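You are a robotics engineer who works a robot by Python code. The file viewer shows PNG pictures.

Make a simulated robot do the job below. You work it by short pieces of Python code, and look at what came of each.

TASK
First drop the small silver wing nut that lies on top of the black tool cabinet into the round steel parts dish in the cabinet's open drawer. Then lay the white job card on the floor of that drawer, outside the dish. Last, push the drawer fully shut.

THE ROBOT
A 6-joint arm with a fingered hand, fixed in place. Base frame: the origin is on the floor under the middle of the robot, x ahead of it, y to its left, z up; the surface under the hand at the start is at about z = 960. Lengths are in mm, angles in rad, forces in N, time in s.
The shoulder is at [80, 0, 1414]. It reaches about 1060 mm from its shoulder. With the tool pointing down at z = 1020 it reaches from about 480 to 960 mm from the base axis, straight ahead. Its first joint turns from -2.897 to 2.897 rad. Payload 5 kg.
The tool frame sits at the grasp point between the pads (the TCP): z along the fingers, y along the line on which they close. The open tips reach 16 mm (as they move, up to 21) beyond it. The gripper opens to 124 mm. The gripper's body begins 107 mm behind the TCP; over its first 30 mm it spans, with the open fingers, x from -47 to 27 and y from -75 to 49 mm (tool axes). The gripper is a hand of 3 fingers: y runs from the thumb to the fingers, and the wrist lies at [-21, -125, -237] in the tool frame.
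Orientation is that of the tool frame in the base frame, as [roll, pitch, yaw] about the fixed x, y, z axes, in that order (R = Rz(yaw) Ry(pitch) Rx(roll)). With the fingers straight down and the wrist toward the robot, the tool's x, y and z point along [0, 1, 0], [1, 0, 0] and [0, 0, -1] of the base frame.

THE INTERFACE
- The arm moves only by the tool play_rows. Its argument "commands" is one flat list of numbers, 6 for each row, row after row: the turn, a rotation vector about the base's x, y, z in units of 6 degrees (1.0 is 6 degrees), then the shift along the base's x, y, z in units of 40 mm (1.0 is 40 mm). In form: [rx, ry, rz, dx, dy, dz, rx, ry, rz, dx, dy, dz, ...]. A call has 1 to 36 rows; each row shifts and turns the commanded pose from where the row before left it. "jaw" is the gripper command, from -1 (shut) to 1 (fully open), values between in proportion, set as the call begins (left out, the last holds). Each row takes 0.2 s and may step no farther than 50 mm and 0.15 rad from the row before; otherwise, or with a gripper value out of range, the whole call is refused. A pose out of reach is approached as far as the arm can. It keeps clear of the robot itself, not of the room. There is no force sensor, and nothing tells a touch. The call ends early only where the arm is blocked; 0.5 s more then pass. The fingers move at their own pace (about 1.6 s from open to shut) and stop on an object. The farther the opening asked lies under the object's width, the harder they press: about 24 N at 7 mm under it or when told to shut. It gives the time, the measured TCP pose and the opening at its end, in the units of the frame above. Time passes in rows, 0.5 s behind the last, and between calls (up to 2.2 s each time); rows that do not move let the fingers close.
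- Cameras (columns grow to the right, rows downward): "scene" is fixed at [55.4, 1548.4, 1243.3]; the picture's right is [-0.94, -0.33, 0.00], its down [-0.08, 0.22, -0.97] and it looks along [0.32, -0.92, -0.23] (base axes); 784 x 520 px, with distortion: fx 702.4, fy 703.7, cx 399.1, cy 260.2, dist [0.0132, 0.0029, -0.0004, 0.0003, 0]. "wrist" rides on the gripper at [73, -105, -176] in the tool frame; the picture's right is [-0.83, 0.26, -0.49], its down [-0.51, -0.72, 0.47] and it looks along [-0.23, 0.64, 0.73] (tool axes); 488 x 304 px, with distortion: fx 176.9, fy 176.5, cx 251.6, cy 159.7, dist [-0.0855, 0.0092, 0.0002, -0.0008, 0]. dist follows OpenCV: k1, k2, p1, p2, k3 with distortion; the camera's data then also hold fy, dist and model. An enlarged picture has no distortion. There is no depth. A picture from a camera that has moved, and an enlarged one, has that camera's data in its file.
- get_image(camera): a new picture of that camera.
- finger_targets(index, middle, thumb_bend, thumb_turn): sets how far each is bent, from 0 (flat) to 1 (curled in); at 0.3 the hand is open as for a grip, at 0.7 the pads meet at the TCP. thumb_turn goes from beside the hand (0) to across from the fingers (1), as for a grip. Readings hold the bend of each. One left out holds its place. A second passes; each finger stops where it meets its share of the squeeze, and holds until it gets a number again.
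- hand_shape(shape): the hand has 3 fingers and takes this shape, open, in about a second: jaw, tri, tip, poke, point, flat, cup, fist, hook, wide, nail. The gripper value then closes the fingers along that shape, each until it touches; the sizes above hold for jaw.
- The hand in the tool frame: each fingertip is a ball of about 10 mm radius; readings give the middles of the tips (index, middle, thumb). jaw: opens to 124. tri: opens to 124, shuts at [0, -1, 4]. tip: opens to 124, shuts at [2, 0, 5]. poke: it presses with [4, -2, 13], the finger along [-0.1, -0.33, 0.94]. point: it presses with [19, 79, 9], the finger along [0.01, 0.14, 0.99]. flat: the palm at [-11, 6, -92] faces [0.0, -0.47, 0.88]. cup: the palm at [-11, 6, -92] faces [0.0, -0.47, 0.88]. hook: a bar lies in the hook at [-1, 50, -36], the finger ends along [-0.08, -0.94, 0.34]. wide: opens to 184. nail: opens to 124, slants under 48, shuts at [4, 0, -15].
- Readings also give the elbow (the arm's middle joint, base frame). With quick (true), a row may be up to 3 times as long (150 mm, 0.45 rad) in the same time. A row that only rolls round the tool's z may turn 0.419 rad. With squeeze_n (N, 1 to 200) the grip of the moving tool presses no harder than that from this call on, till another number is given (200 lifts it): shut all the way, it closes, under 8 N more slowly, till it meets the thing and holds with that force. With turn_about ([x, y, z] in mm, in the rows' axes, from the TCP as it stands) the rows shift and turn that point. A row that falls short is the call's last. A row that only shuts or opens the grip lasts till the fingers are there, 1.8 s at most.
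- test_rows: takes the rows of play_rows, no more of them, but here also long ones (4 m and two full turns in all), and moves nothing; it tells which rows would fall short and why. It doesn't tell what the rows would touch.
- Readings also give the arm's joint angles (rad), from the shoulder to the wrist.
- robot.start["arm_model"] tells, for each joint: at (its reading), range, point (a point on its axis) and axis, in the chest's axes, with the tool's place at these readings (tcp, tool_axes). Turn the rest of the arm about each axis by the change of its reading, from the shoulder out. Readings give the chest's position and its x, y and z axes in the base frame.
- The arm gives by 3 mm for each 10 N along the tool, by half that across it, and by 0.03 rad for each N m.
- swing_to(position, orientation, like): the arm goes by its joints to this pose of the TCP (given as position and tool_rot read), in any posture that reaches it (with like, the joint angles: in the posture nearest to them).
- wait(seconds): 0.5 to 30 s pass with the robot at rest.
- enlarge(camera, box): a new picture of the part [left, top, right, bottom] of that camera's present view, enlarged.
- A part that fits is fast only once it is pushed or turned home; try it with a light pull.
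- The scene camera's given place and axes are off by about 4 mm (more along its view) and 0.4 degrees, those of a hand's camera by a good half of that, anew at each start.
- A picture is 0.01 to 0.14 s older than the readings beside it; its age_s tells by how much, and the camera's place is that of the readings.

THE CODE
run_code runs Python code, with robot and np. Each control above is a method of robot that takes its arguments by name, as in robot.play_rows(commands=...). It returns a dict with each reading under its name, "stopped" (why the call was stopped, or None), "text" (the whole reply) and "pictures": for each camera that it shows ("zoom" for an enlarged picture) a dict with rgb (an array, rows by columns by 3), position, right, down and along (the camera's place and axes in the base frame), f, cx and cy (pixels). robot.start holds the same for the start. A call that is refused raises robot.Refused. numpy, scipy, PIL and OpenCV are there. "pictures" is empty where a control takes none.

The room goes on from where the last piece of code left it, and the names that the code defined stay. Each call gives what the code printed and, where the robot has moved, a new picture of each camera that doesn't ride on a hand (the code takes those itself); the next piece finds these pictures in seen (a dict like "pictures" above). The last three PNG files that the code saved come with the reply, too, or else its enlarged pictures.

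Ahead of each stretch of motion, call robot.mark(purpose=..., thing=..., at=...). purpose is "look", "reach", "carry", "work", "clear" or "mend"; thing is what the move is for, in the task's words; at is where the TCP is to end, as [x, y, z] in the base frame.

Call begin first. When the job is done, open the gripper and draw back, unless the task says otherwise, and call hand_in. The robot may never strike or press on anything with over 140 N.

Request:
begin()

```text
The code runs in /workdir/runs/start0.
time_s: 0.0
position: [626.4, 400.5, 1167.8]
tool_rot: [3.141, 0.001, 1.571]
width: 123.6
shape: jaw
bend: [0.3, 0.3, 0.3, 0.97]
fingertips: [[9.0, 71.6, 4.3], [-16.0, 72.3, 4.8], [0.4, -71.9, 2.3]]
joint angles: [-0.731, 0.749, 0.0, 1.737, -0.445, -1.939, 0.45]
elbow: [312.0, 209.2, 1134.6]
chest position: [-0.3, -0.2, 1412.3]
chest axes: [[1.0, 0.0004, 0.0], [-0.0004, 1.0, -0.0001], [0.0, 0.0001, 1.0]]
at 0 s; pictures: scene
```

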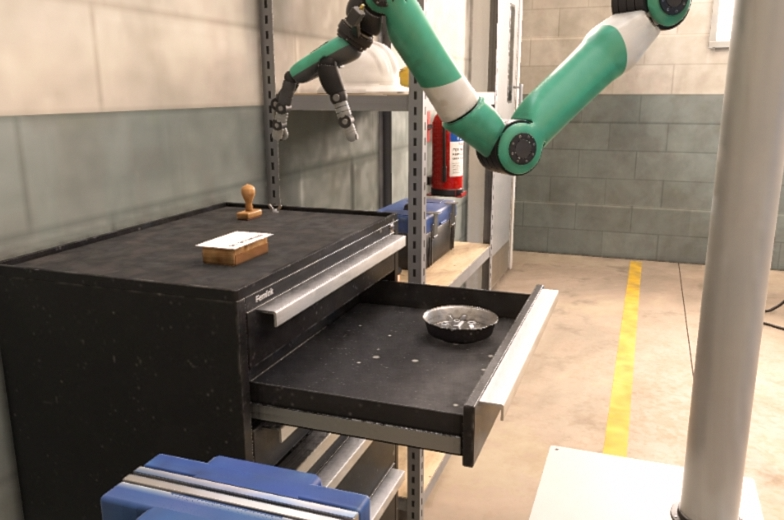

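```python
import json
from PIL import Image
s=robot.start
print({k:(v if k!='pictures' else None) for k,v in s.items()})
for k,v in s['pictures'].items(): print(k,{a:b for a,b in v.items() if a!='rgb'})
w=robot.get_image(camera='wrist')
print(w['text'])
pw=w['pictures']['wrist']
print({a:b for a,b in pw.items() if a!='rgb'})
Image.fromarray(pw['rgb']).resize((488*3,304*3),Image.LANCZOS).save('w0.png')
z=robot.enlarge(camera='scene',box=[180,170,320,280])
print({a:b for a,b in z['pictures']['zoom'].items() if a!='rgb'}, z['pictures']['zoom']['rgb'].shape)
Image.fromarray(z['pictures']['zoom']['rgb']).save('z0.png')
z1=robot.enlarge(camera='scene',box=[230,220,580,480])
Image.fromarray(z1['pictures']['zoom']['rgb']).save('z1.png')
```

```text
{'stopped': None, 'text': 'time_s: 0.0\nposition: [626.4, 400.5, 1167.8]\ntool_rot: [3.141, 0.001, 1.571]\nwidth: 123.6\nshape: jaw\nbend: [0.3, 0.3, 0.3, 0.97]\nfingertips: [[9.0, 71.6, 4.3], [-16.0, 72.3, 4.8], [0.4, -71.9, 2.3]]\njoint angles: [-0.731, 0.749, 0.0, 1.737, -0.445, -1.939, 0.45]\nelbow: [312.0, 209.2, 1134.6]\nchest position: [-0.3, -0.2, 1412.3]\nchest axes: [[1.0, 0.0004, 0.0], [-0.0004, 1.0, -0.0001], [0.0, 0.0001, 1.0]]', 'time_s': 0.0, 'position': [626.4, 400.5, 1167.8], 'tool_rot': [3.141, 0.001, 1.571], 'width': 123.6, 'shape': 'jaw', 'bend': [0.3, 0.3, 0.3, 0.97], 'fingertips': [[9.0, 71.6, 4.3], [-16.0, 72.3, 4.8], [0.4, -71.9, 2.3]], 'joint angles': [-0.731, 0.749, 0.0, 1.737, -0.445, -1.939, 0.45], 'elbow': [312.0, 209.2, 1134.6], 'chest position': [-0.3, -0.2, 1412.3], 'chest axes': [[1.0, 0.0004, 0.0], [-0.0004, 1.0, -0.0001], [0.0, 0.0001, 1.0]], 'pictures': None, 'arm_model': {'at': [-0.73199, 0.74962, 0.0, 1.7366, -0.44523, -1.93854, 0.45012], 'range': [[-2.86234, 2.86234], [-1.15192, 2.16421], [0.0,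 0.0], [0.03491, 2.56563], [-2.86234, 2.86234], [-2.00713, 0.95993], [-3.00197, 3.00197]], 'point': [[80.0, -0.1, 106.9], [80.0, -0.1, 0.2], [143.1, 56.6, -90.9], [311.9, 208.3, -276.6], [388.6, 277.2, -207.3], [502.1, 379.2, -8.9], [544.3, 379.2, -64.8]], 'axis': [[0.0, 0.0001, -1.0], [0.6683, -0.7439, 0.0], [0.0, 0.0, 0.0], [0.6683, -0.7439, 0.0], [0.4534, 0.4073, 0.7928], [0.3492, -0.8995, 0.2625], [0.6023, 0.0009, -0.7983]], 'slides': [False, False, False, False, False, False, False], 'tcp': [627.0, 400.7, -246.4], 'tool_axes': [[-0.0021, 1.0, -0.0005], [1.0, 0.0021, 0.0005], [0.0006, -0.0005, -1.0]]}}
scene {'position': array([  55.4, 1548.4, 1243.3]), 'right': array([-0.9442, -0.3293,  0.    ]), 'down': array([-0.0769,  0.2207, -0.9723]), 'along': array([ 0.3202, -0.9181, -0.2337]), 'f': 702.4, 'cx': 399.1, 'cy': 260.2, 'fy': 703.7, 'dist': array([ 0.0132,  0.0029, -0.0004,  0.0003,  0.    ]), 'model': 'radial', 'age_s': 0.043}
wrist {'position': array([ 523.2,  473.8, 1342.6]), 'right': array([ 0.2647, -0.8295,  0.4919]), 'down': array([-0.7202, -0.5093, -0.4711]), 'along': array([ 0.6413, -0.2295, -0.7322]), 'f': 176.9, 'cx': 251.6, 'cy': 159.7, 'fy': 176.5, 'dist': array([-0.0855,  0.0092,  0.0002, -0.0008,  0.    ]), 'model': 'radial', 'age_s': 0.032}
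taken
{'position': array([ 523.2,  473.8, 1342.6]), 'right': array([ 0.2647, -0.8295,  0.4919]), 'down': array([-0.7202, -0.5093, -0.4711]), 'along': array([ 0.6413, -0.2295, -0.7322]), 'f': 176.9, 'cx': 251.6, 'cy': 159.7, 'fy': 176.5, 'dist': array([-0.0855,  0.0092,  0.0002, -0.0008,  0.    ]), 'model': 'radial', 'age_s': 0.032}
{'position': array([  55.4, 1548.4, 1243.3]), 'right': array([-0.9442, -0.3293,  0.    ]), 'down': array([-0.0769,  0.2207, -0.9723]), 'along': array([ 0.3202, -0.9181, -0.2337]), 'f': 3329.9, 'cx': 1098.2, 'cy': 426.7, 'age_s': 0.043} (521, 784, 3)
at 0 s; pictures: w0.png, z0.png, z1.png
```

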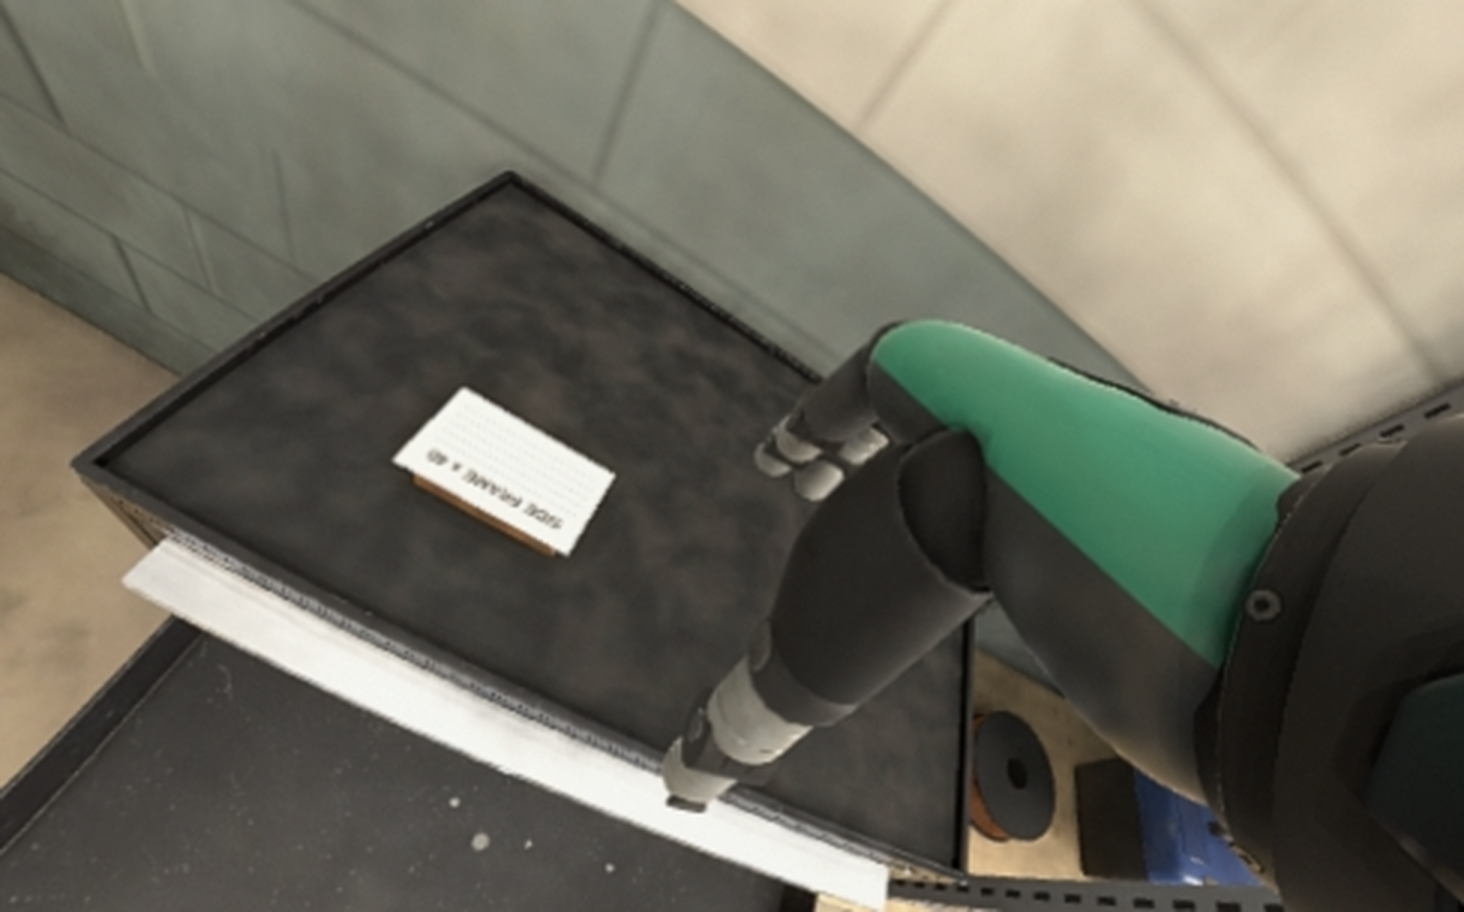

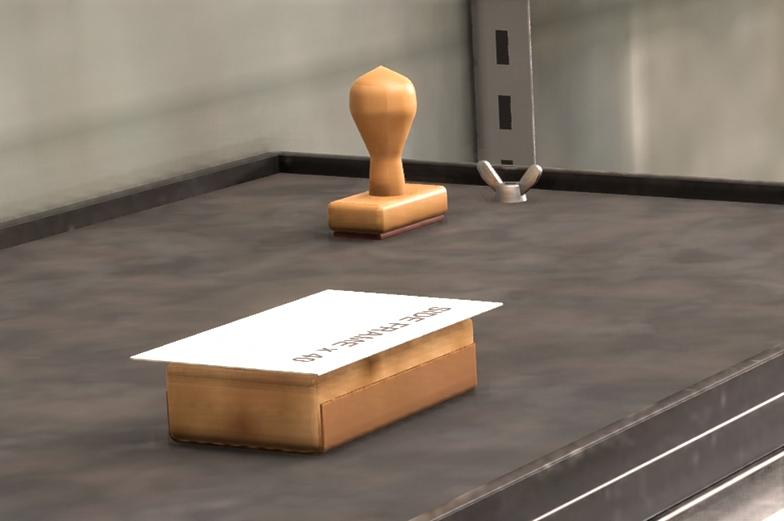

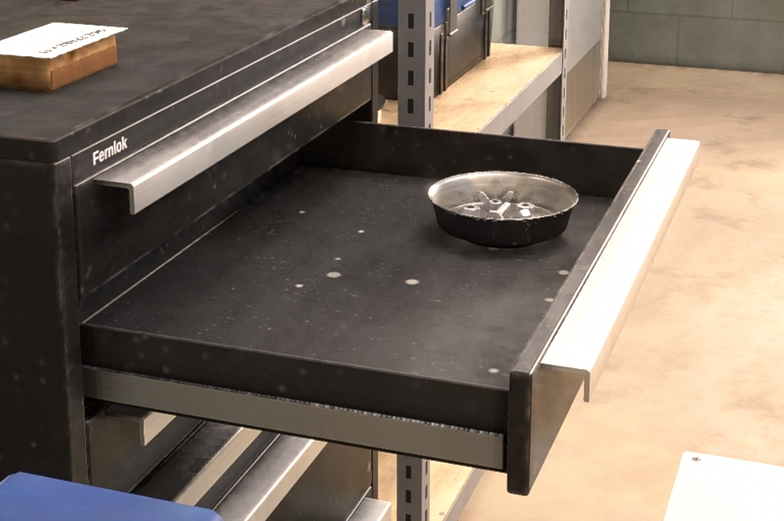

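```python
import cv2
from scipy.spatial.transform import Rotation as Rot
def ray(p,u,v):
    f=p['f']; fy=p.get('fy',f)
    if 'dist' in p and p['dist'] is not None:
        K=np.array([[f,0,p['cx']],[0,fy,p['cy']],[0,0,1.]])
        x,y=cv2.undistortPointsIter(np.array([[[u,v]]],float),K,np.array(p['dist'],float),None,None,(3,100,1e-9))[0,0]
    else: x,y=(u-p['cx'])/f,(v-p['cy'])/fy
    d=x*np.array(p['right'])+y*np.array(p['down'])+np.array(p['along'])
    return np.array(p['position'],float),d/np.linalg.norm(d)
def onz(p,u,v,z):
    o,d=ray(p,u,v); return o+d*(z-o[2])/d[2]
def proj(p,X):
    X=np.atleast_2d(np.array(X,float))-np.array(p['position'])
    x=X@np.array(p['right']);y=X@np.array(p['down']);z=X@np.array(p['along'])
    x=x/z;y=y/z
    if 'dist' in p:
        k1,k2,p1,p2,k3=p['dist'];r2=x*x+y*y;m=1+k1*r2+k2*r2**2+k3*r2**3
        x,y=x*m+2*p1*x*y+p2*(r2+2*x*x),y*m+p1*(r2+2*y*y)+2*p2*x*y
    return np.c_[p['f']*x+p['cx'],p.get('fy',p['f'])*y+p['cy']]
def tri(*rays):
    A=np.zeros((3,3));b=np.zeros(3)
    for o,d in rays:
        M=np.eye(3)-np.outer(d,d);A+=M;b+=M@o
    X=np.linalg.solve(A,b)
    return X,[float(np.linalg.norm(np.cross(X-o,d))) for o,d in rays]
def zoom(cam,box,name):
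    p=robot.enlarge(camera=cam,box=box)['pictures']['zoom']
    Image.fromarray(p['rgb']).save(name+'.png'); return p
np.set_printoptions(precision=1,suppress=True)
Z0=z['pictures']['zoom'];Z1=z1['pictures']['zoom'];S0=s['pictures']['scene'];W0=pw
Za=zoom('scene',[230,175,320,235],'za')
Zb=zoom('wrist',[115,115,225,195],'zb')
Zc=zoom('scene',[400,275,530,361],'zc')
for p in (Za,Zb,Zc): print(p['rgb'].shape,p['f'],p['cx'],p['cy'])
```

```text
(521, 784, 3) 6103.3 1469.7 738.6
(308, 488, 3) 641.9 554.8 172.5
(521, 784, 3) 4239.1 -5.6 -88.0
at 0 s; pictures: za.png, zb.png, zc.png
```

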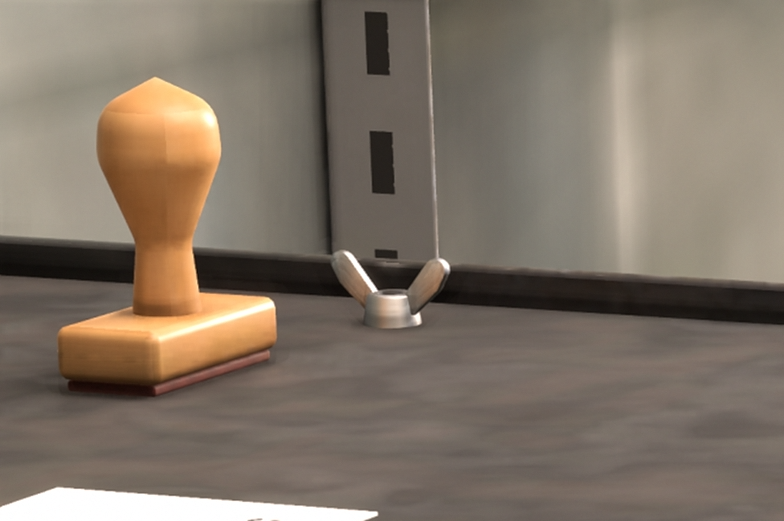

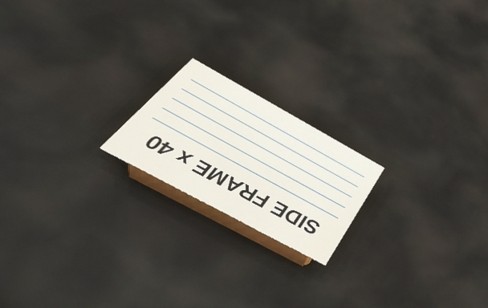

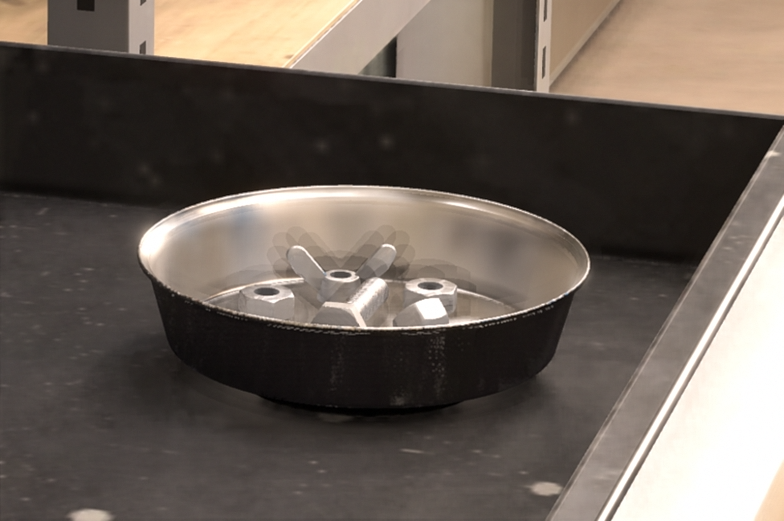

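```python
prs={'+x+y':((131,357),(193,58)),'-x+y':((318,375),(100,147)),'+x-y':((330,290),(384,168)),'-x-y':((503,303),(325,265))}
C={}
for k,(a,b) in prs.items():
    X,e=tri(ray(Z0,*a),ray(Zb,*b));C[k]=X;print(k,X,np.round(e,1))
for k,(a,b) in prs.items(): print(k,onz(Z0,*a,990),onz(Zb,*b,990))
print('nut',[onz(Za,392,322,zz) for zz in (955,960,965)])
print('stamp',[onz(Za,157,394,zz) for zz in (955,960,965)])
# cabinet corners
print(tri(ray(S0,236,293),ray(W0,76/3,465/3)))
print(tri(ray(S0,226,203),ray(W0,970/3,465/3)))
# drawer spots
for a,b in [((334,274),(480,841)),((299,286),(454,802)),((361,231),(610,868)),((336,259),(528,844))]:
    print(tri(ray(Z1,*a),ray(W0,(b[0]+.5)/3-.5,(b[1]+.5)/3-.5)))
Zd=zoom('wrist',[0,140,200,304],'zd')
Ze=zoom('scene',[380,180,580,313],'ze')
Zf=zoom('scene',[210,270,410,440],'zf')
```

```text
+x+y [748.3 593.2 999.3] [4.6 4.6]
-x+y [674.3 593.6 998.2] [5.2 5.2]
+x-y [ 746.6  469.7 1000. ] [5.4 5.4]
-x-y [673.2 469.5 999.2] [5.7 5.7]
+x+y [763.1 566.5 990. ] [759.6 599.1 990. ]
-x+y [684.1 570.  990. ] [683.4 599.5 990. ]
+x-y [762.8 435.8 990. ] [759.4 471.7 990. ]
-x-y [685.9 436.3 990. ] [683.1 471.7 990. ]
nut [array([903.4,  40.8, 955. ]), array([888.7,  67. , 960. ]), array([874. ,  93.1, 965. ])]
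stamp [array([906.1, 162.2, 955. ]), array([891.4, 186.2, 960. ]), array([876.6, 210.3, 965. ])]
(array([587.5, 731.9, 970.9]), [5.528798742297966, 5.528798742298069])
(array([1016.2,  102.7,  992.1]), [17.471498473542674, 17.47149847354263])
(array([504.2, 411.1, 765.7]), [6.770729626535135, 6.770729626535159])
(array([524.1, 446.4, 765. ]), [6.375015072323719, 6.37501507232363])
(array([520.6, 292.6, 765.5]), [6.590480407166673, 6.590480407166702])
(array([516.2, 372.1, 765. ]), [5.807981671364586, 5.807981671364555])
at 0 s; pictures: zd.png, ze.png, zf.png
```

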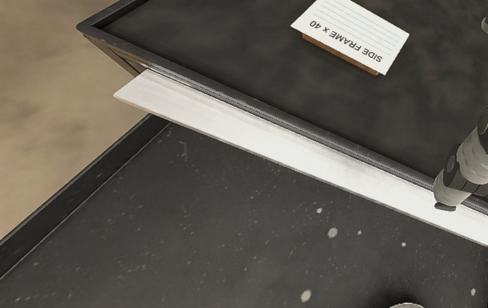

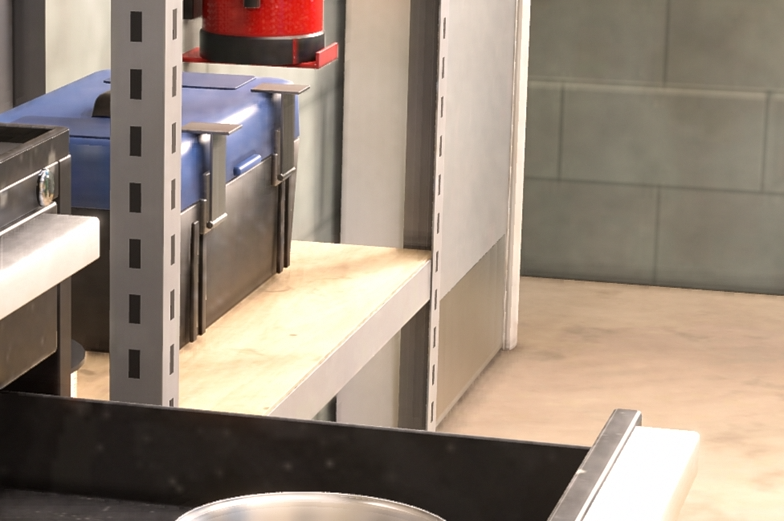

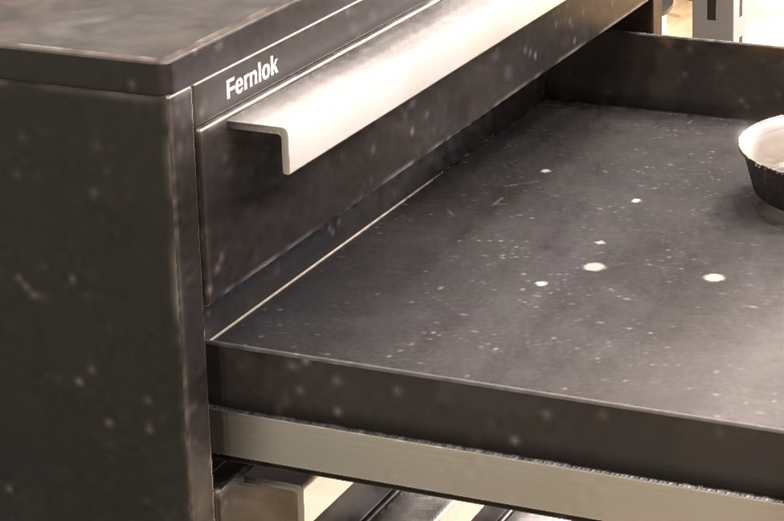

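```python
from PIL import ImageDraw
def pose(r): return np.array(r['position'],float),Rot.from_euler('xyz',r['tool_rot']).as_matrix()
def tips(r):
    P,R=pose(r); return np.array([P+R@np.array(t) for t in r['fingertips']])
def overlay(p,pts,name,rad=10,scale=1):
    im=Image.fromarray(p['rgb']); im=im.resize((im.width*scale,im.height*scale),Image.LANCZOS); d=ImageDraw.Draw(im)
    for X in np.atleast_2d(pts):
        u,v=(proj(p,X)[0]+.5)*scale-.5; r=rad*p['f']*scale/np.dot(X-p['position'],p['along'])
        d.ellipse([u-r,v-r,u+r,v+r],outline=(255,0,0)); d.line([u-3,v,u+3,v],fill=(255,0,0)); d.line([u,v-3,u,v+3],fill=(255,0,0))
    im.save(name+'.png')
Zg=robot.enlarge(camera='scene',box=[255,75,375,155])['pictures']['zoom']
overlay(Zg,tips(s),'og')
print(proj(Zg,tips(s)))
Zh=robot.enlarge(camera='wrist',box=[190,120,350,290])['pictures']['zoom']
overlay(Zh,tips(s),'oh',scale=3)
Zi=zoom('scene',[190,215,280,275],'zi')
```

```text
[[104.2 399.2]
 [146.1 395.6]
 [593.  401. ]]
at 0 s; pictures: og.png, oh.png, zi.png
```

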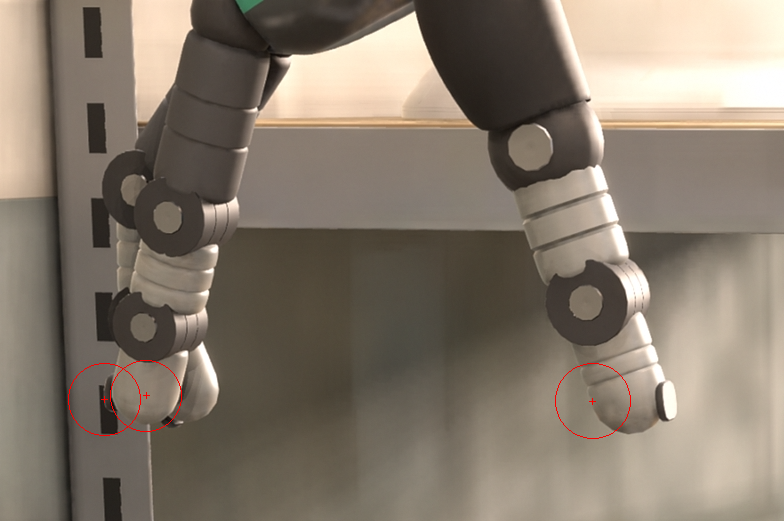

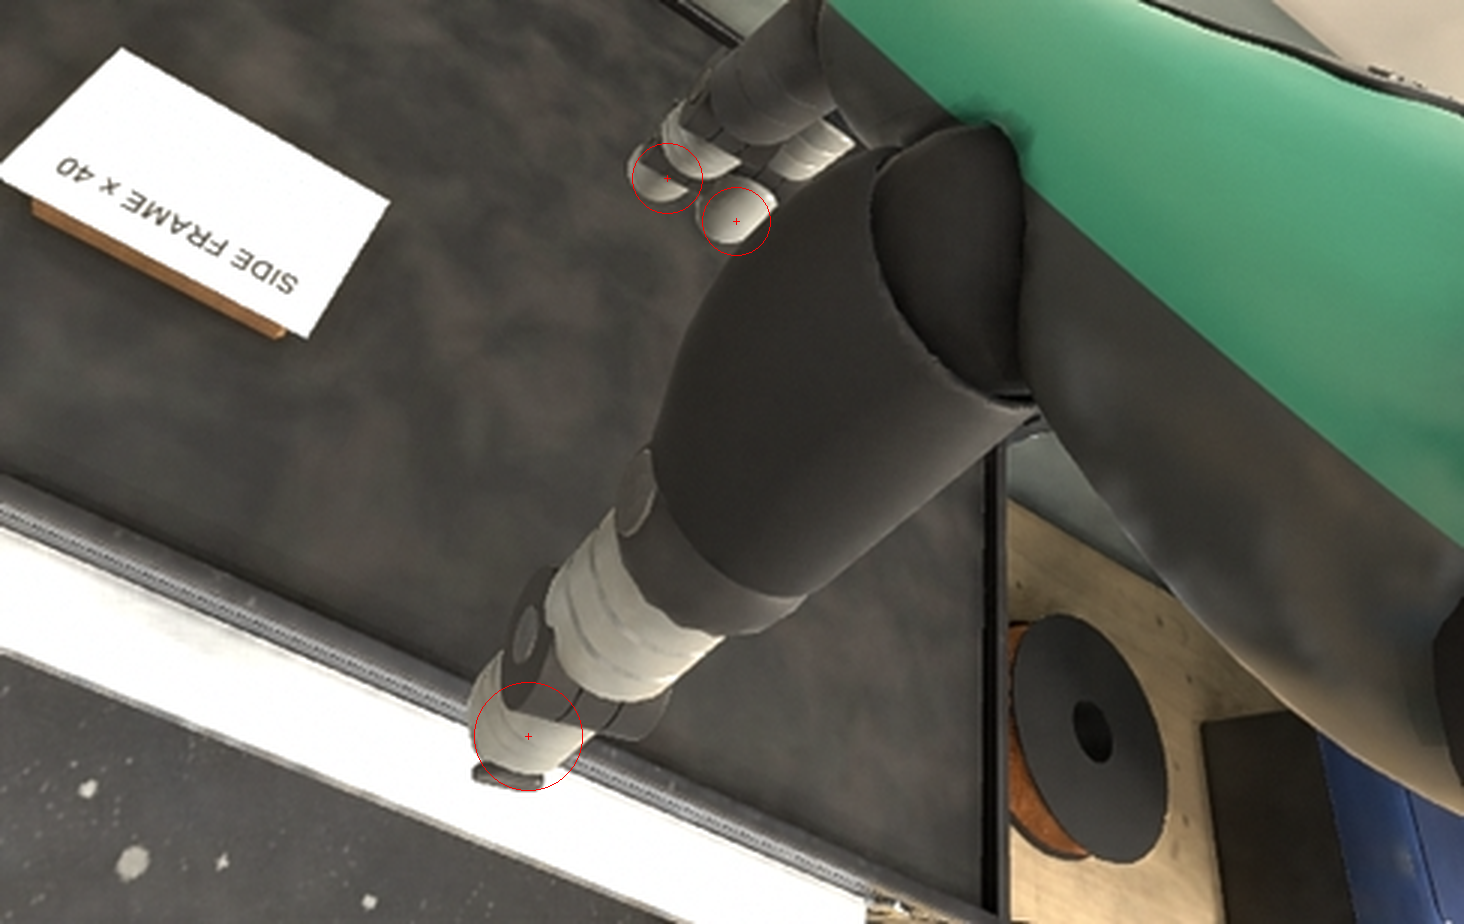

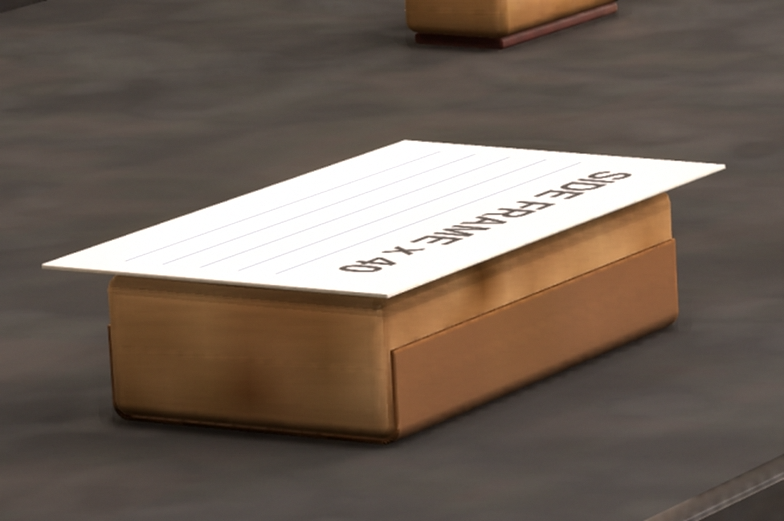

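```python
from scipy.optimize import least_squares
def adj(p,cam,x):
    q=dict(p); A=np.c_[p['right'],p['down'],p['along']]
    U,_,Vt=np.linalg.svd(A);A=U@Vt
    c=x[0:6] if cam=='s' else x[6:12]
    q['position']=np.array(p['position'])+A@c[:3]
    A=A@Rot.from_rotvec(np.radians(c[3:])).as_matrix()
    q['right'],q['down'],q['along']=A.T
    return q
OBS=[]  # (pic,cam,name,uv,sigma_px)
KN={}   # name: (xyz, sigma)
def add(p,cam,name,uv,sg): OBS.append((p,cam,name,np.array(uv,float),sg))
Zi_c={'+x+y':(42,265),'-x+y':(387,296),'+x-y':(406,140),'-x-y':(725,165)}
for k,(a,b) in prs.items():
    add(Zi,'s',k,Zi_c[k],1.5); add(Zb,'w',k,b,1)
for i,(a,b) in enumerate([((594,267),(333,232)),((541,284),(319,210)),((636,200),(403,244)),((600,242),(360,233)),((713,277),(306,296))]):
    add(Zf,'s','sp%d'%i,a,1.5); add(Zd,'w','sp%d'%i,b,1)
T=tips(s)
for i,(a,b) in enumerate([((146,390),(661,170)),((184,388),(733,210)),((628,398),(523,730))]):
    KN['t%d'%i]=(T[i],0.8); add(Zg,'s','t%d'%i,a,3); add(Zh,'w','t%d'%i,(np.array(b)+.5)/3-.5,1.5)
def extra(P):
    r=[]
    zs=[P[k][2] for k in prs]; r+=list((zs-np.mean(zs))/0.3)
    zs=[P['sp%d'%i][2] for i in range(5)]; r+=list((zs-np.mean(zs))/0.5)
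    return r
def solve(verbose=True):
    names=sorted({o[2] for o in OBS})
    X0=[]
    for n in names:
        X0.append(KN[n][0] if n in KN else tri(*[ray(o[0],*o[3]) for o in OBS if o[2]==n])[0])
    def res(x):
        P=dict(zip(names,x[12:].reshape(-1,3)))
        r=list(x[:12]/np.array([3,3,5,.35,.35,.35,1.8,1.8,2.5,.2,.2,.2]))
        for p,c,n,uv,sg in OBS: r+=list((proj(adj(p,c,x),P[n])[0]-uv)/sg)
        for n in KN:
            if n in P: r+=list((P[n]-KN[n][0])/KN[n][1])
        return np.array(r+extra(P))
    so=least_squares(res,np.r_[np.zeros(12),np.ravel(X0)])
    P=dict(zip(names,so.x[12:].reshape(-1,3)))
    if verbose:
        print('cost',so.cost,np.round(so.x[:12],2).tolist())
        for n in names: print(n,P[n],[np.round(proj(adj(o[0],o[1],so.x),P[n])[0]-o[3],1).tolist() for o in OBS if o[2]==n])
    return so.x[:12],P
XC,P=solve()
SA=lambda p:adj(p,'s',XC); WA=lambda p:adj(p,'w',XC)
print('nut',[onz(SA(Za),392,322,zz) for zz in (955,960,965)])
print('stamp',[onz(SA(Za),*uv,960) for uv in ((157,394),(69,389),(270,358))])
print('block',[onz(SA(Zi),*uv,960) for uv in ((116,418),(396,442),(678,322))])
```

```text
cost 6.064386597681608 [-1.67, -2.23, -3.15, -0.21, -0.38, -0.05, 0.85, 1.74, 0.7, -0.06, 0.05, -0.03]
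+x+y [755.8 595.1 994. ] [[0.3, -0.1], [0.0, -0.5]]
+x-y [755.3 469.3 994.2] [[0.1, 0.9], [0.2, -0.2]]
-x+y [680.  595.3 993.9] [[-0.5, -1.0], [-0.3, 0.6]]
-x-y [679.9 469.3 994.2] [[-0.2, 0.4], [0.1, 0.3]]
sp0 [509.4 409.1 761. ] [[-0.3, -0.5], [-0.2, 0.3]]
sp1 [528.9 445.3 761.1] [[-0.3, -0.3], [-0.1, 0.3]]
sp2 [525.8 291.2 761.2] [[-0.1, 0.7], [0.3, 0.2]]
sp3 [520.5 369.2 761.1] [[0.5, -0.1], [-0.1, -0.5]]
sp4 [435.2 401.5 761.2] [[0.6, 0.2], [0.0, -0.4]]
t0 [ 697.7  409.6 1163.8] [[-1.7, 1.4], [0.9, 0.5]]
t1 [ 699.   384.7 1163.2] [[-0.0, -0.0], [0.0, 1.1]]
t2 [ 554.6  400.9 1165. ] [[2.4, -1.9], [-0.3, -0.9]]
nut [array([905. ,  66.1, 955. ]), array([890.4,  91.6, 960. ]), array([875.8, 117.1, 965. ])]
stamp [array([893.6, 207.6, 960. ]), array([918.8, 209. , 960. ]), array([893.2, 151.9, 960. ])]
block [array([754.2, 577.5, 960. ]), array([692.5, 575.8, 960. ]), array([693. , 468.5, 960. ])]
at 0 s; pictures: none, as the robot has not moved
```

```python
Zj=zoom('scene',[420,370,570,470],'zj')
Zk=zoom('scene',[470,265,590,345],'zk')
Zl=zoom('scene',[340,195,460,310],'zl')
def onx(p,u,v,x):
    o,d=ray(p,u,v); return o+d*(x-o[0])/d[0]
def ony(p,u,v,y):
    o,d=ray(p,u,v); return o+d*(y-o[1])/d[1]
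print('cab corner',tri(ray(SA(Zf),167,64),ray(WA(Zd),77,26)))
print('top handle corner',tri(ray(SA(Zf),286,130),ray(WA(Zd),113,96)))
print('top handle root',tri(ray(SA(Zf),227,122),ray(WA(Zd),147,69)))
print('floor far',onz(SA(Zc),0,192,761),onz(SA(Zc),690,264,761))
print('dish base front',onz(SA(Zc),362,413,761))
for zz in (790,795,800): print(zz,[onz(SA(Zc),*uv,zz) for uv in ((138,250),(590,268),(364,185),(364,328))])
```

```text
cab corner (array([590.5, 734.7, 970.8]), [1.2018553844362647, 1.2018553844365558])
top handle corner (array([555.3, 688.4, 928.2]), [0.34227172790138793, 0.3422717279013863])
top handle root (array([588.2, 688.6, 929. ]), [0.4743879989456802, 0.4743879989458382])
floor far [570.7 101.2 761. ] [307.8  99.5 761. ]
dish base front [380.1 286.7 761. ]
790 [array([473.5, 234.2, 790. ]), array([323.8, 201.7, 790. ]), array([419.6, 136.5, 790. ]), array([380.1, 286.2, 790. ])]
795 [array([468.9, 248.6, 795. ]), array([320.9, 216.5, 795. ]), array([415.6, 152. , 795. ]), array([376.6, 300.1, 795. ])]
800 [array([464.3, 263.1, 800. ]), array([317.9, 231.3, 800. ]), array([411.6, 167.5, 800. ]), array([373., 314., 800.])]
at 0 s; pictures: zj.png, zk.png, zl.png
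```

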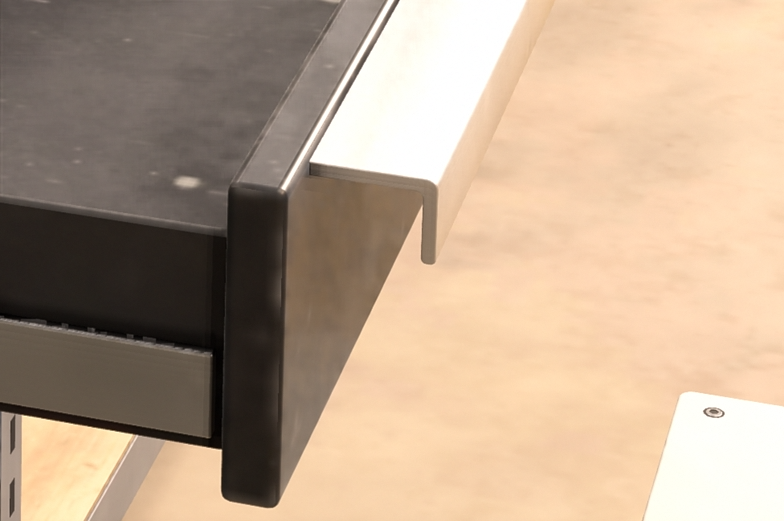

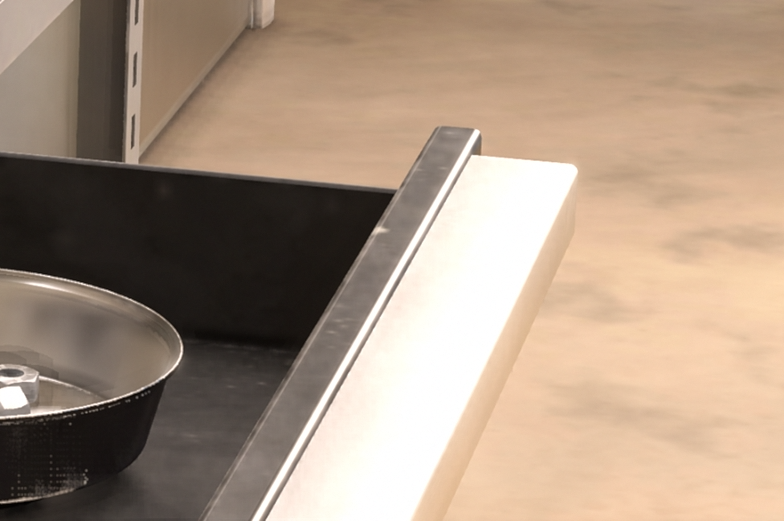

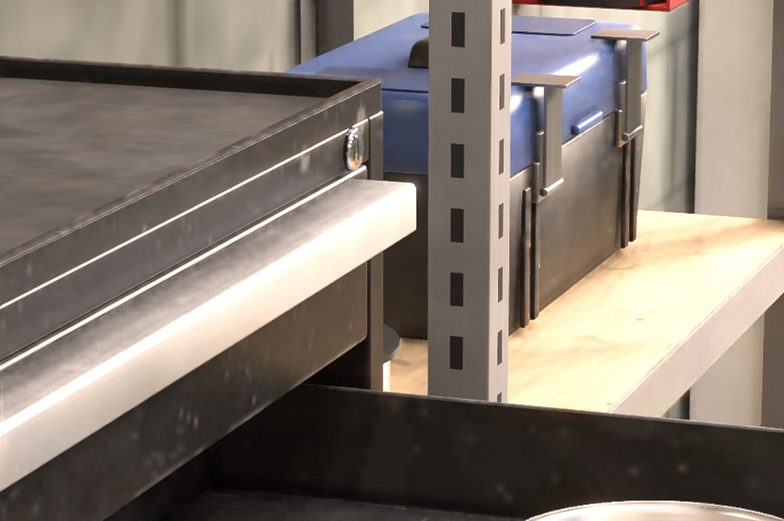

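```python
print('handle near',[ony(SA(Zj),*uv,688.5) for uv in ((310,165),(437,183),(430,264))])
print('front near',[ony(SA(Zj),*uv,712) for uv in ((230,185),(285,190),(275,506))])
print('far top handle',onz(SA(Zl),415,184,928.5),'cab corner',onz(SA(Zl),380,81,971))
h=ony(SA(Zj),437,183,688.5)
print('handle far',onz(SA(Zk),577,166,h[2]),onz(SA(Zk),472,155,h[2]))
print('side wall top far',ony(SA(Zk),398,189,100), 'near',ony(SA(Zj),225,234,705))
print('post',[onx(SA(Zl),u,v,590) for u,v in((490,300),)], ony(SA(Zl),490,300,0))
print('back corner',onz(SA(Z0),280,153,971))
def Rdown(yawdeg):  # yaw of tool y axis about base z (0: +x)
    return Rot.from_euler('z',yawdeg,degrees=True).as_matrix()@np.array([[0,1,0],[1,0,0],[0,0,-1.]]).T
def rows_lin(P0,R0,P1,R1,n):
    rv=Rot.from_matrix(R1@R0.T).as_rotvec()/np.radians(6)/n
    return (list(rv)+list((np.array(P1)-P0)/40/n))*n
P0,R0=pose(s)
for yaw in (0,-30,-60,-75,-90,-105,60,90):
    t=robot.test_rows(commands=rows_lin(P0,R0,[884,103,960],Rdown(yaw),20))
    print(yaw,t['text'])
```

```text
handle near [array([248.8, 688.5, 835.4]), array([215.6, 688.5, 835.6]), array([216.6, 688.5, 812.8])]
front near [array([264.1, 712. , 837.9]), array([249.8, 712. , 838.8]), array([250.2, 712. , 749.9])]
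far top handle [557.2 105.4 928.5] cab corner [590.2  64.2 971. ]
handle far [216.8 108.  835.6] [250.5 106.4 835.6]
side wall top far [274.7 100.  820. ] near [266.9 705.  820.6]
post [array([ 590. , -119.3,  815.1])] [551.9   0.  845.9]
back corner [1043.6   61.5  971. ]
0 every row is in reach
fingertips at the last pose, as now bent (base frame): [[956.0, 112.0, 955.0], [957.0, 87.0, 954.0], [813.0, 103.0, 957.0]]
-30 every row is in reach
fingertips at the last pose, as now bent (base frame): [[951.0, 75.0, 955.0], [939.0, 53.0, 954.0], [823.0, 139.0, 957.0]]
-60 every row is in reach
fingertips at the last pose, as now bent (base frame): [[928.0, 46.0, 955.0], [907.0, 32.0, 954.0], [849.0, 165.0, 957.0]]
-75 would fall short: row 19, 20 (row 19: the arm is stretched; short by 7.0 mm and 0.017 rad; no clear posture reaches the last pose from here; it does with the tool turned by [0.454, -0.262, 0.0] rad about the base axes)
fingertips at the last pose, as now bent (base frame): [[912.0, 37.0, 955.0], [888.0, 29.0, 954.0], [866.0, 172.0, 957.0]]
-90 would fall short: row 18, 19, 20 (row 18: the arm is stretched; short by 20.0 mm and 0.07 rad; no clear posture reaches the last pose from here)
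fingertips at the last pose, as now bent (base frame): [[894.0, 32.0, 955.0], [869.0, 31.0, 954.0], [885.0, 175.0, 957.0]]
-105 would fall short: row 16, 17, 18, 19, 20 (row 16: the arm is stretched; short by 6.0 mm and 0.017 rad; no clear posture reaches the last pose from here)
fingertips at the last pose, as now bent (base frame): [[875.0, 32.0, 955.0], [851.0, 37.0, 954.0], [904.0, 172.0, 957.0]]
60 would fall short: row 20 (row 20: the arm is stretched; short by 4.0 mm and 0.017 rad; no clear posture reaches the last pose from here; it does with the tool turned by [0.14, -0.506, 0.0] rad about the base axes)
fingertips at the last pose, as now bent (base frame): [[913.0, 169.0, 955.0], [935.0, 157.0, 954.0], [849.0, 40.0, 957.0]]
90 would fall short: row 18, 19, 20 (row 18: the arm is stretched; short by 16.0 mm and 0.052 rad; no clear posture reaches the last pose from here)
fingertips at the last pose, as now bent (base frame): [[876.0, 174.0, 955.0], [901.0, 175.0, 954.0], [885.0, 31.0, 957.0]]
at 0 s; pictures: scene
```

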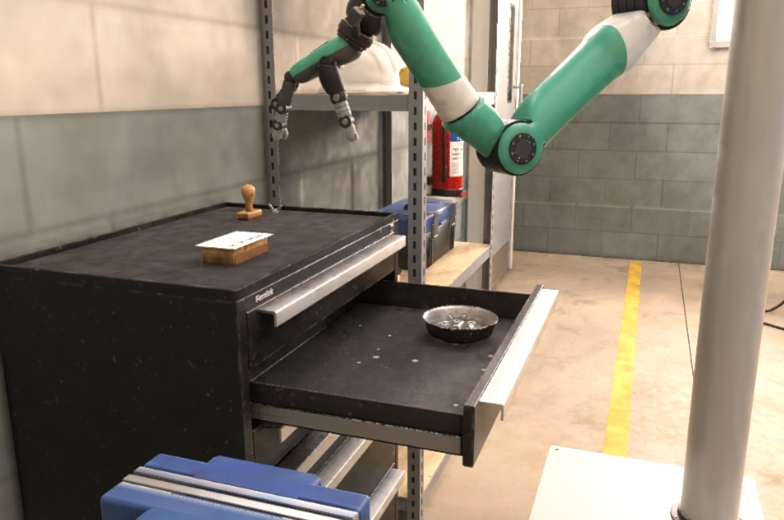

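```python
Zm=robot.enlarge(camera='scene',box=[260,198,290,218])['pictures']['zoom']
Image.fromarray(Zm['rgb']).save('zm.png')
a=onz(SA(Za),340,250,982);b=onz(SA(Za),441,258.5,982);print(a,b,b-a,np.degrees(np.arctan2(*(a-b)[1::-1])))
am=s['arm_model']; CH=np.array(s['chest position'])
def fk(q):
    T=np.eye(4); pts=[]
    for i in range(7):
        p=np.array(am['point'][i]); pts.append(T[:3,:3]@p+T[:3,3]+CH)
        ax=np.array(am['axis'][i])
        if np.linalg.norm(ax)<.5: continue
        R=Rot.from_rotvec(ax/np.linalg.norm(ax)*(q[i]-am['at'][i])).as_matrix()
        M=np.eye(4);M[:3,:3]=R;M[:3,3]=p-R@p;T=T@M
    return T[:3,:3]@np.array(am['tcp'])+T[:3,3]+CH, T[:3,:3]@np.array(am['tool_axes']).T, pts
rng=np.array(am['range'])
def ik(P,R,q0):
    idx=[0,1,3,4,5,6]
    def f(x):
        q=np.zeros(7);q[idx]=x;p,r,_=fk(q)
        return np.r_[p-P,200*Rot.from_matrix(r@R.T).as_rotvec()]
    so=least_squares(f,np.clip(np.array(q0)[idx],rng[idx,0]+1e-3,rng[idx,1]-1e-3),bounds=(rng[idx,0],rng[idx,1]))
    q=np.zeros(7);q[idx]=so.x;return q,np.linalg.norm(so.fun)
def Rtilt(yaw,ty=0,tx=0): return Rdown(yaw)@Rot.from_euler('y',ty,degrees=True).as_matrix()@Rot.from_euler('x',tx,degrees=True).as_matrix()
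q0=s['joint angles']
for yaw in (-60,-70,-80,-90):
    for ty in (0,5,10,15):
        q,e=ik(np.array([884,103,965]),Rtilt(yaw,ty),q0);print(yaw,ty,np.round(q,2).tolist(),round(e,1),fk(q)[2][3])
for nm,Pp,yaws in (('dish',[393,230,830],(0,-30,-60,-80)),('card',[718,532,990],(0,)),('lay',[430,530,770],(0,30,60,90)),('push0',[200,400,820],(0,30,60,90)),('push1',[545,400,820],(0,30,60,90))):
    for yaw in yaws:
        q,e=ik(np.array(Pp),Rtilt(yaw),q0);print(nm,yaw,np.round(q,2).tolist(),round(e,1),fk(q)[2][3])
```

```text
[896.5 107.2 982. ] [863.6 110.8 982. ] [-32.9   3.6   0. ] -6.315474138223496
-60 0 [-0.27, 1.07, 0.0, 0.48, -0.63, -1.41, 1.38] 0.0 [ 449.1  102.2 1248.6]
-60 5 [-0.26, 0.95, 0.0, 0.72, -0.61, -1.43, 1.35] 0.0 [ 427.8   93.7 1203.2]
-60 10 [-0.26, 0.87, 0.0, 0.87, -0.58, -1.41, 1.36] 0.0 [ 410.1   86.3 1173.4]
-60 15 [-0.25, 0.79, 0.0, 0.99, -0.56, -1.38, 1.38] 0.0 [ 393.6   79.5 1150. ]
-70 0 [-0.28, 1.21, 0.0, 0.2, -0.65, -1.37, 1.62] 7.8 [ 466.2  110.1 1301.8]
-70 5 [-0.28, 1.08, 0.0, 0.46, -0.64, -1.43, 1.59] 0.0 [ 449.2  105.3 1250.9]
-70 10 [-0.28, 0.95, 0.0, 0.71, -0.64, -1.46, 1.57] 0.0 [ 426.6   98.1 1203.3]
-70 15 [-0.27, 0.86, 0.0, 0.86, -0.63, -1.44, 1.58] 0.0 [ 408.1   92.1 1172.8]
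-80 0 [-0.28, 1.21, 0.0, 0.2, -0.64, -1.43, 1.76] 20.6 [ 466.3  111.  1303.1]
-80 5 [-0.29, 1.2, 0.0, 0.2, -0.66, -1.4, 1.82] 9.0 [ 465.1  112.6 1300.4]
-80 10 [-0.29, 1.1, 0.0, 0.4, -0.67, -1.45, 1.81] 0.0 [ 451.8  110.9 1260.9]
-80 15 [-0.29, 0.96, 0.0, 0.66, -0.67, -1.48, 1.79] 0.0 [ 427.5  104.8 1208. ]
-90 0 [-0.28, 1.21, 0.0, 0.2, -0.61, -1.48, 1.9] 33.4 [ 467.   110.5 1304.9]
-90 5 [-0.29, 1.21, 0.0, 0.2, -0.64, -1.46, 1.96] 22.4 [ 465.3  113.3 1301.9]
-90 10 [-0.3, 1.2, 0.0, 0.2, -0.67, -1.43, 2.02] 11.7 [ 463.3  116.5 1298.4]
-90 15 [-0.31, 1.19, 0.0, 0.2, -0.7, -1.41, 2.09] 1.6 [ 461.   120.  1294.2]
dish 0 [-0.84, -0.3, 0.0, 2.15, -0.47, -1.4, 0.81] 0.0 [  23.8  -62.1 1004. ]
dish -30 [-0.95, -0.16, 0.0, 2.03, -0.66, -1.75, 1.31] 0.0 [ 64.  -22.4 996.5]
dish -60 [-0.95, -0.04, 0.0, 1.9, -0.66, -2.01, 1.74] 11.4 [ 94.2  20.1 996.3]
dish -80 [-0.9, -0.04, 0.0, 1.87, -0.58, -2.01, 2.04] 46.0 [ 95.1  19.4 996.3]
card 0 [-0.78, 0.93, 0.0, 0.84, -0.46, -1.3, 0.8] 0.0 [ 331.8  250.5 1194.9]
lay 0 [-1.15, 0.37, 0.0, 1.22, -0.6, -1.34, 1.22] 0.0 [ 155.8  171.5 1040.3]
lay 30 [-1.06, 0.26, 0.0, 1.38, -0.35, -1.09, 0.61] 0.0 [ 151.2  126.7 1021.9]
lay 60 [-0.93, 0.26, 0.0, 1.39, 0.08, -1.0, -0.14] 0.0 [ 165.2  114.5 1020.9]
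lay 90 [-0.83, 0.35, 0.0, 1.24, 0.47, -1.14, -0.84] 0.0 [ 202.   133.2 1037. ]
push0 0 [-1.58, -0.06, 0.0, 1.91, -0.67, -1.8, 1.41] 0.0 [ 79.5  13.6 995.8]
push0 30 [-1.5, -0.2, 0.0, 2.04, -0.53, -1.46, 0.93] 0.0 [ 76.5 -45.4 998. ]
push0 60 [-1.31, -0.27, 0.0, 2.1, -0.17, -1.2, 0.27] 0.0 [  60.2  -72.  1002.3]
push0 90 [-1.1, -0.23, 0.0, 2.07, 0.29, -1.26, -0.48] 0.0 [ 54.2 -49.9 999.3]
push1 0 [-0.84, 0.25, 0.0, 1.53, -0.48, -1.34, 0.84] 0.0 [ 174.   104.7 1020.2]
push1 30 [-0.71, 0.2, 0.0, 1.6, -0.12, -1.16, 0.2] 0.0 [ 170.1   78.2 1013.1]
push1 60 [-0.59, 0.24, 0.0, 1.54, 0.29, -1.2, -0.48] 0.0 [ 194.9   76.7 1019.3]
push1 90 [-0.52, 0.38, 0.0, 1.35, 0.56, -1.4, -1.06] 0.0 [ 244.6   93.1 1041.1]
at 0 s; pictures: zm.png
```

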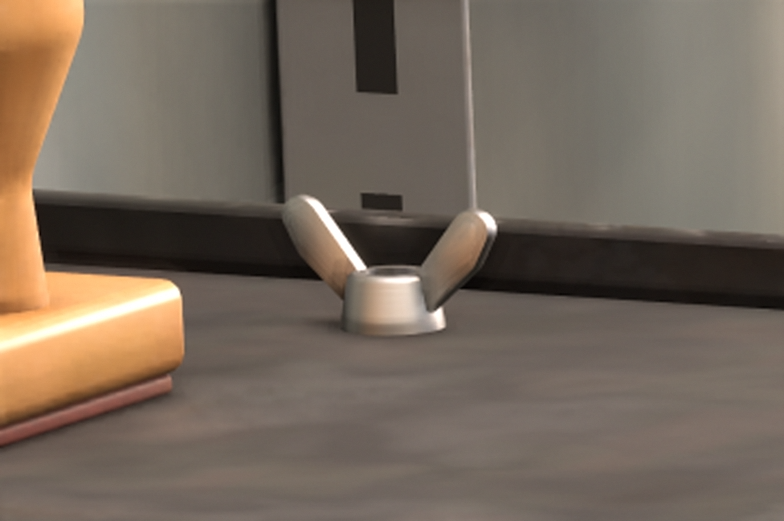

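```python
from scipy.spatial.transform import Slerp
from scipy.interpolate import CubicSpline, PchipInterpolator
CMD=[P0.copy(),R0.copy()]
def to_rows(Ps,Rs,start=None):
    p,r=start if start else CMD; out=[]
    for P_,R_ in zip(Ps,Rs):
        out+=list(Rot.from_matrix(R_@r.T).as_rotvec()/np.radians(6))+list((np.array(P_)-p)/40); p,r=np.array(P_),R_
    return [float(v) for v in out]
def path(wps,R1=None,vmax=42,wmax=0.12,n=None,rspan=(0,1),start=None):
    p,r=start if start else CMD
    R1=r if R1 is None else R1
    pts=np.array([p]+[np.array(w,float) for w in wps])
    d=np.r_[0,np.cumsum(np.linalg.norm(np.diff(pts,axis=0),axis=1))]
    cs=PchipInterpolator(d,pts) if len(pts)>2 else (lambda t:np.array([pts[0]+(pts[1]-pts[0])*x/d[-1] for x in t]))
    dense=cs(np.linspace(0,d[-1],600)); L=np.r_[0,np.cumsum(np.linalg.norm(np.diff(dense,axis=0),axis=1))]
    sl=Slerp([0,1],Rot.from_matrix([r,R1]))
    for k in ([n] if n else range(1,60)):
        ramp=max(1,min(3,k/3)); w=np.array([min(1,(i+.5)/ramp,(k-i-.5)/ramp) for i in range(k)]); u=np.cumsum(w)/w.sum(); u[-1]=1
        Ps=np.c_[[np.interp(u*L[-1],L,dense[:,j]) for j in range(3)]].T
        Rs=sl(np.clip((u-rspan[0])/(rspan[1]-rspan[0]),0,1)).as_matrix()
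        rw=np.array(to_rows(Ps,Rs,(p,r))).reshape(-1,6)
        if np.linalg.norm(rw[:,3:],axis=1).max()*40<=vmax and np.linalg.norm(rw[:,:3],axis=1).max()*np.radians(6)<=wmax: break
    return list(Ps),list(Rs)
def go(Ps,Rs,**kw):
    global last
    last=robot.play_rows(commands=to_rows(Ps,Rs),**kw)
    CMD[0],CMD[1]=np.array(Ps[-1]),np.array(Rs[-1])
    P_,R_=pose(last)
    print(last['text']); print('err',P_-CMD[0],np.degrees(Rot.from_matrix(R_@CMD[1].T).as_rotvec()),'tips',tips(last))
    return last
def jawv(w): return -1+2*w/124
Rn=Rtilt(-64,4)
Ps,Rs=path([[800,185,1085],[878,104,1015]],Rn)
t=robot.test_rows(commands=to_rows(Ps,Rs)); print(len(Ps),t['text'])
if 'every row' in t['text']:
    robot.mark(purpose='reach',thing='wing nut',at=[878,104,1015])
    h=robot.hand_shape(shape='nail'); print(h['text'])
    r1=go(Ps,Rs,jaw=jawv(26))
    W1=robot.get_image(camera='wrist')['pictures']['wrist']
    Image.fromarray(W1['rgb']).resize((488*3,304*3),Image.LANCZOS).save('w1.png')
    Z1s=zoom('scene',[215,130,345,230],'z1s')
```

```text
14 every row is in reach
fingertips at the last pose, as now bent (base frame): [[918.0, 45.0, 1011.0], [896.0, 33.0, 1008.0], [847.0, 169.0, 1012.0]]
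time_s: 0.9
position: [626.4, 400.5, 1167.8]
tool_rot: [3.141, 0.001, 1.571]
width: 118.7
shape: nail
bend: [0.32, 0.9, 0.3, 0.97]
fingertips: [[1.5, 66.7, 4.2], [-13.1, -3.8, -51.2], [0.4, -71.9, 2.3]]
joint angles: [-0.731, 0.749, 0.0, 1.737, -0.445, -1.939, 0.45]
elbow: [312.0, 209.2, 1134.6]
chest position: [-0.3, -0.2, 1412.3]
chest axes: [[1.0, 0.0004, 0.0], [-0.0004, 1.0, -0.0001], [0.0, 0.0001, 1.0]]
time_s: 4.2
position: [877.6, 104.0, 1015.7]
tool_rot: [-3.139, -0.068, 0.459]
width: 26.5
shape: nail
bend: [0.71, 0.93, 0.5, 1.0]
fingertips: [[4.7, 23.2, -15.8], [-12.4, -3.3, -57.5], [2.8, -24.1, -16.7]]
joint angles: [-0.272, 0.986, 0.0, 0.785, -0.616, -1.567, 1.344]
elbow: [432.8, 99.4, 1216.7]
joints allow a turn about the tool's z of: [0.175, -2.269]
chest position: [-0.3, -0.2, 1412.3]
chest axes: [[1.0, 0.0004, 0.0], [-0.0004, 1.0, 0.0], [0.0, 0.0, 1.0]]
err [-0.4  0.   0.7] [0.1 0.2 0.3] tips [[ 891.1   84.8 1031.7]
 [ 861.6   99.6 1072.2]
 [ 868.4  126.3 1032.6]]
at 4 s; pictures: scene, w1.png, z1s.png
```

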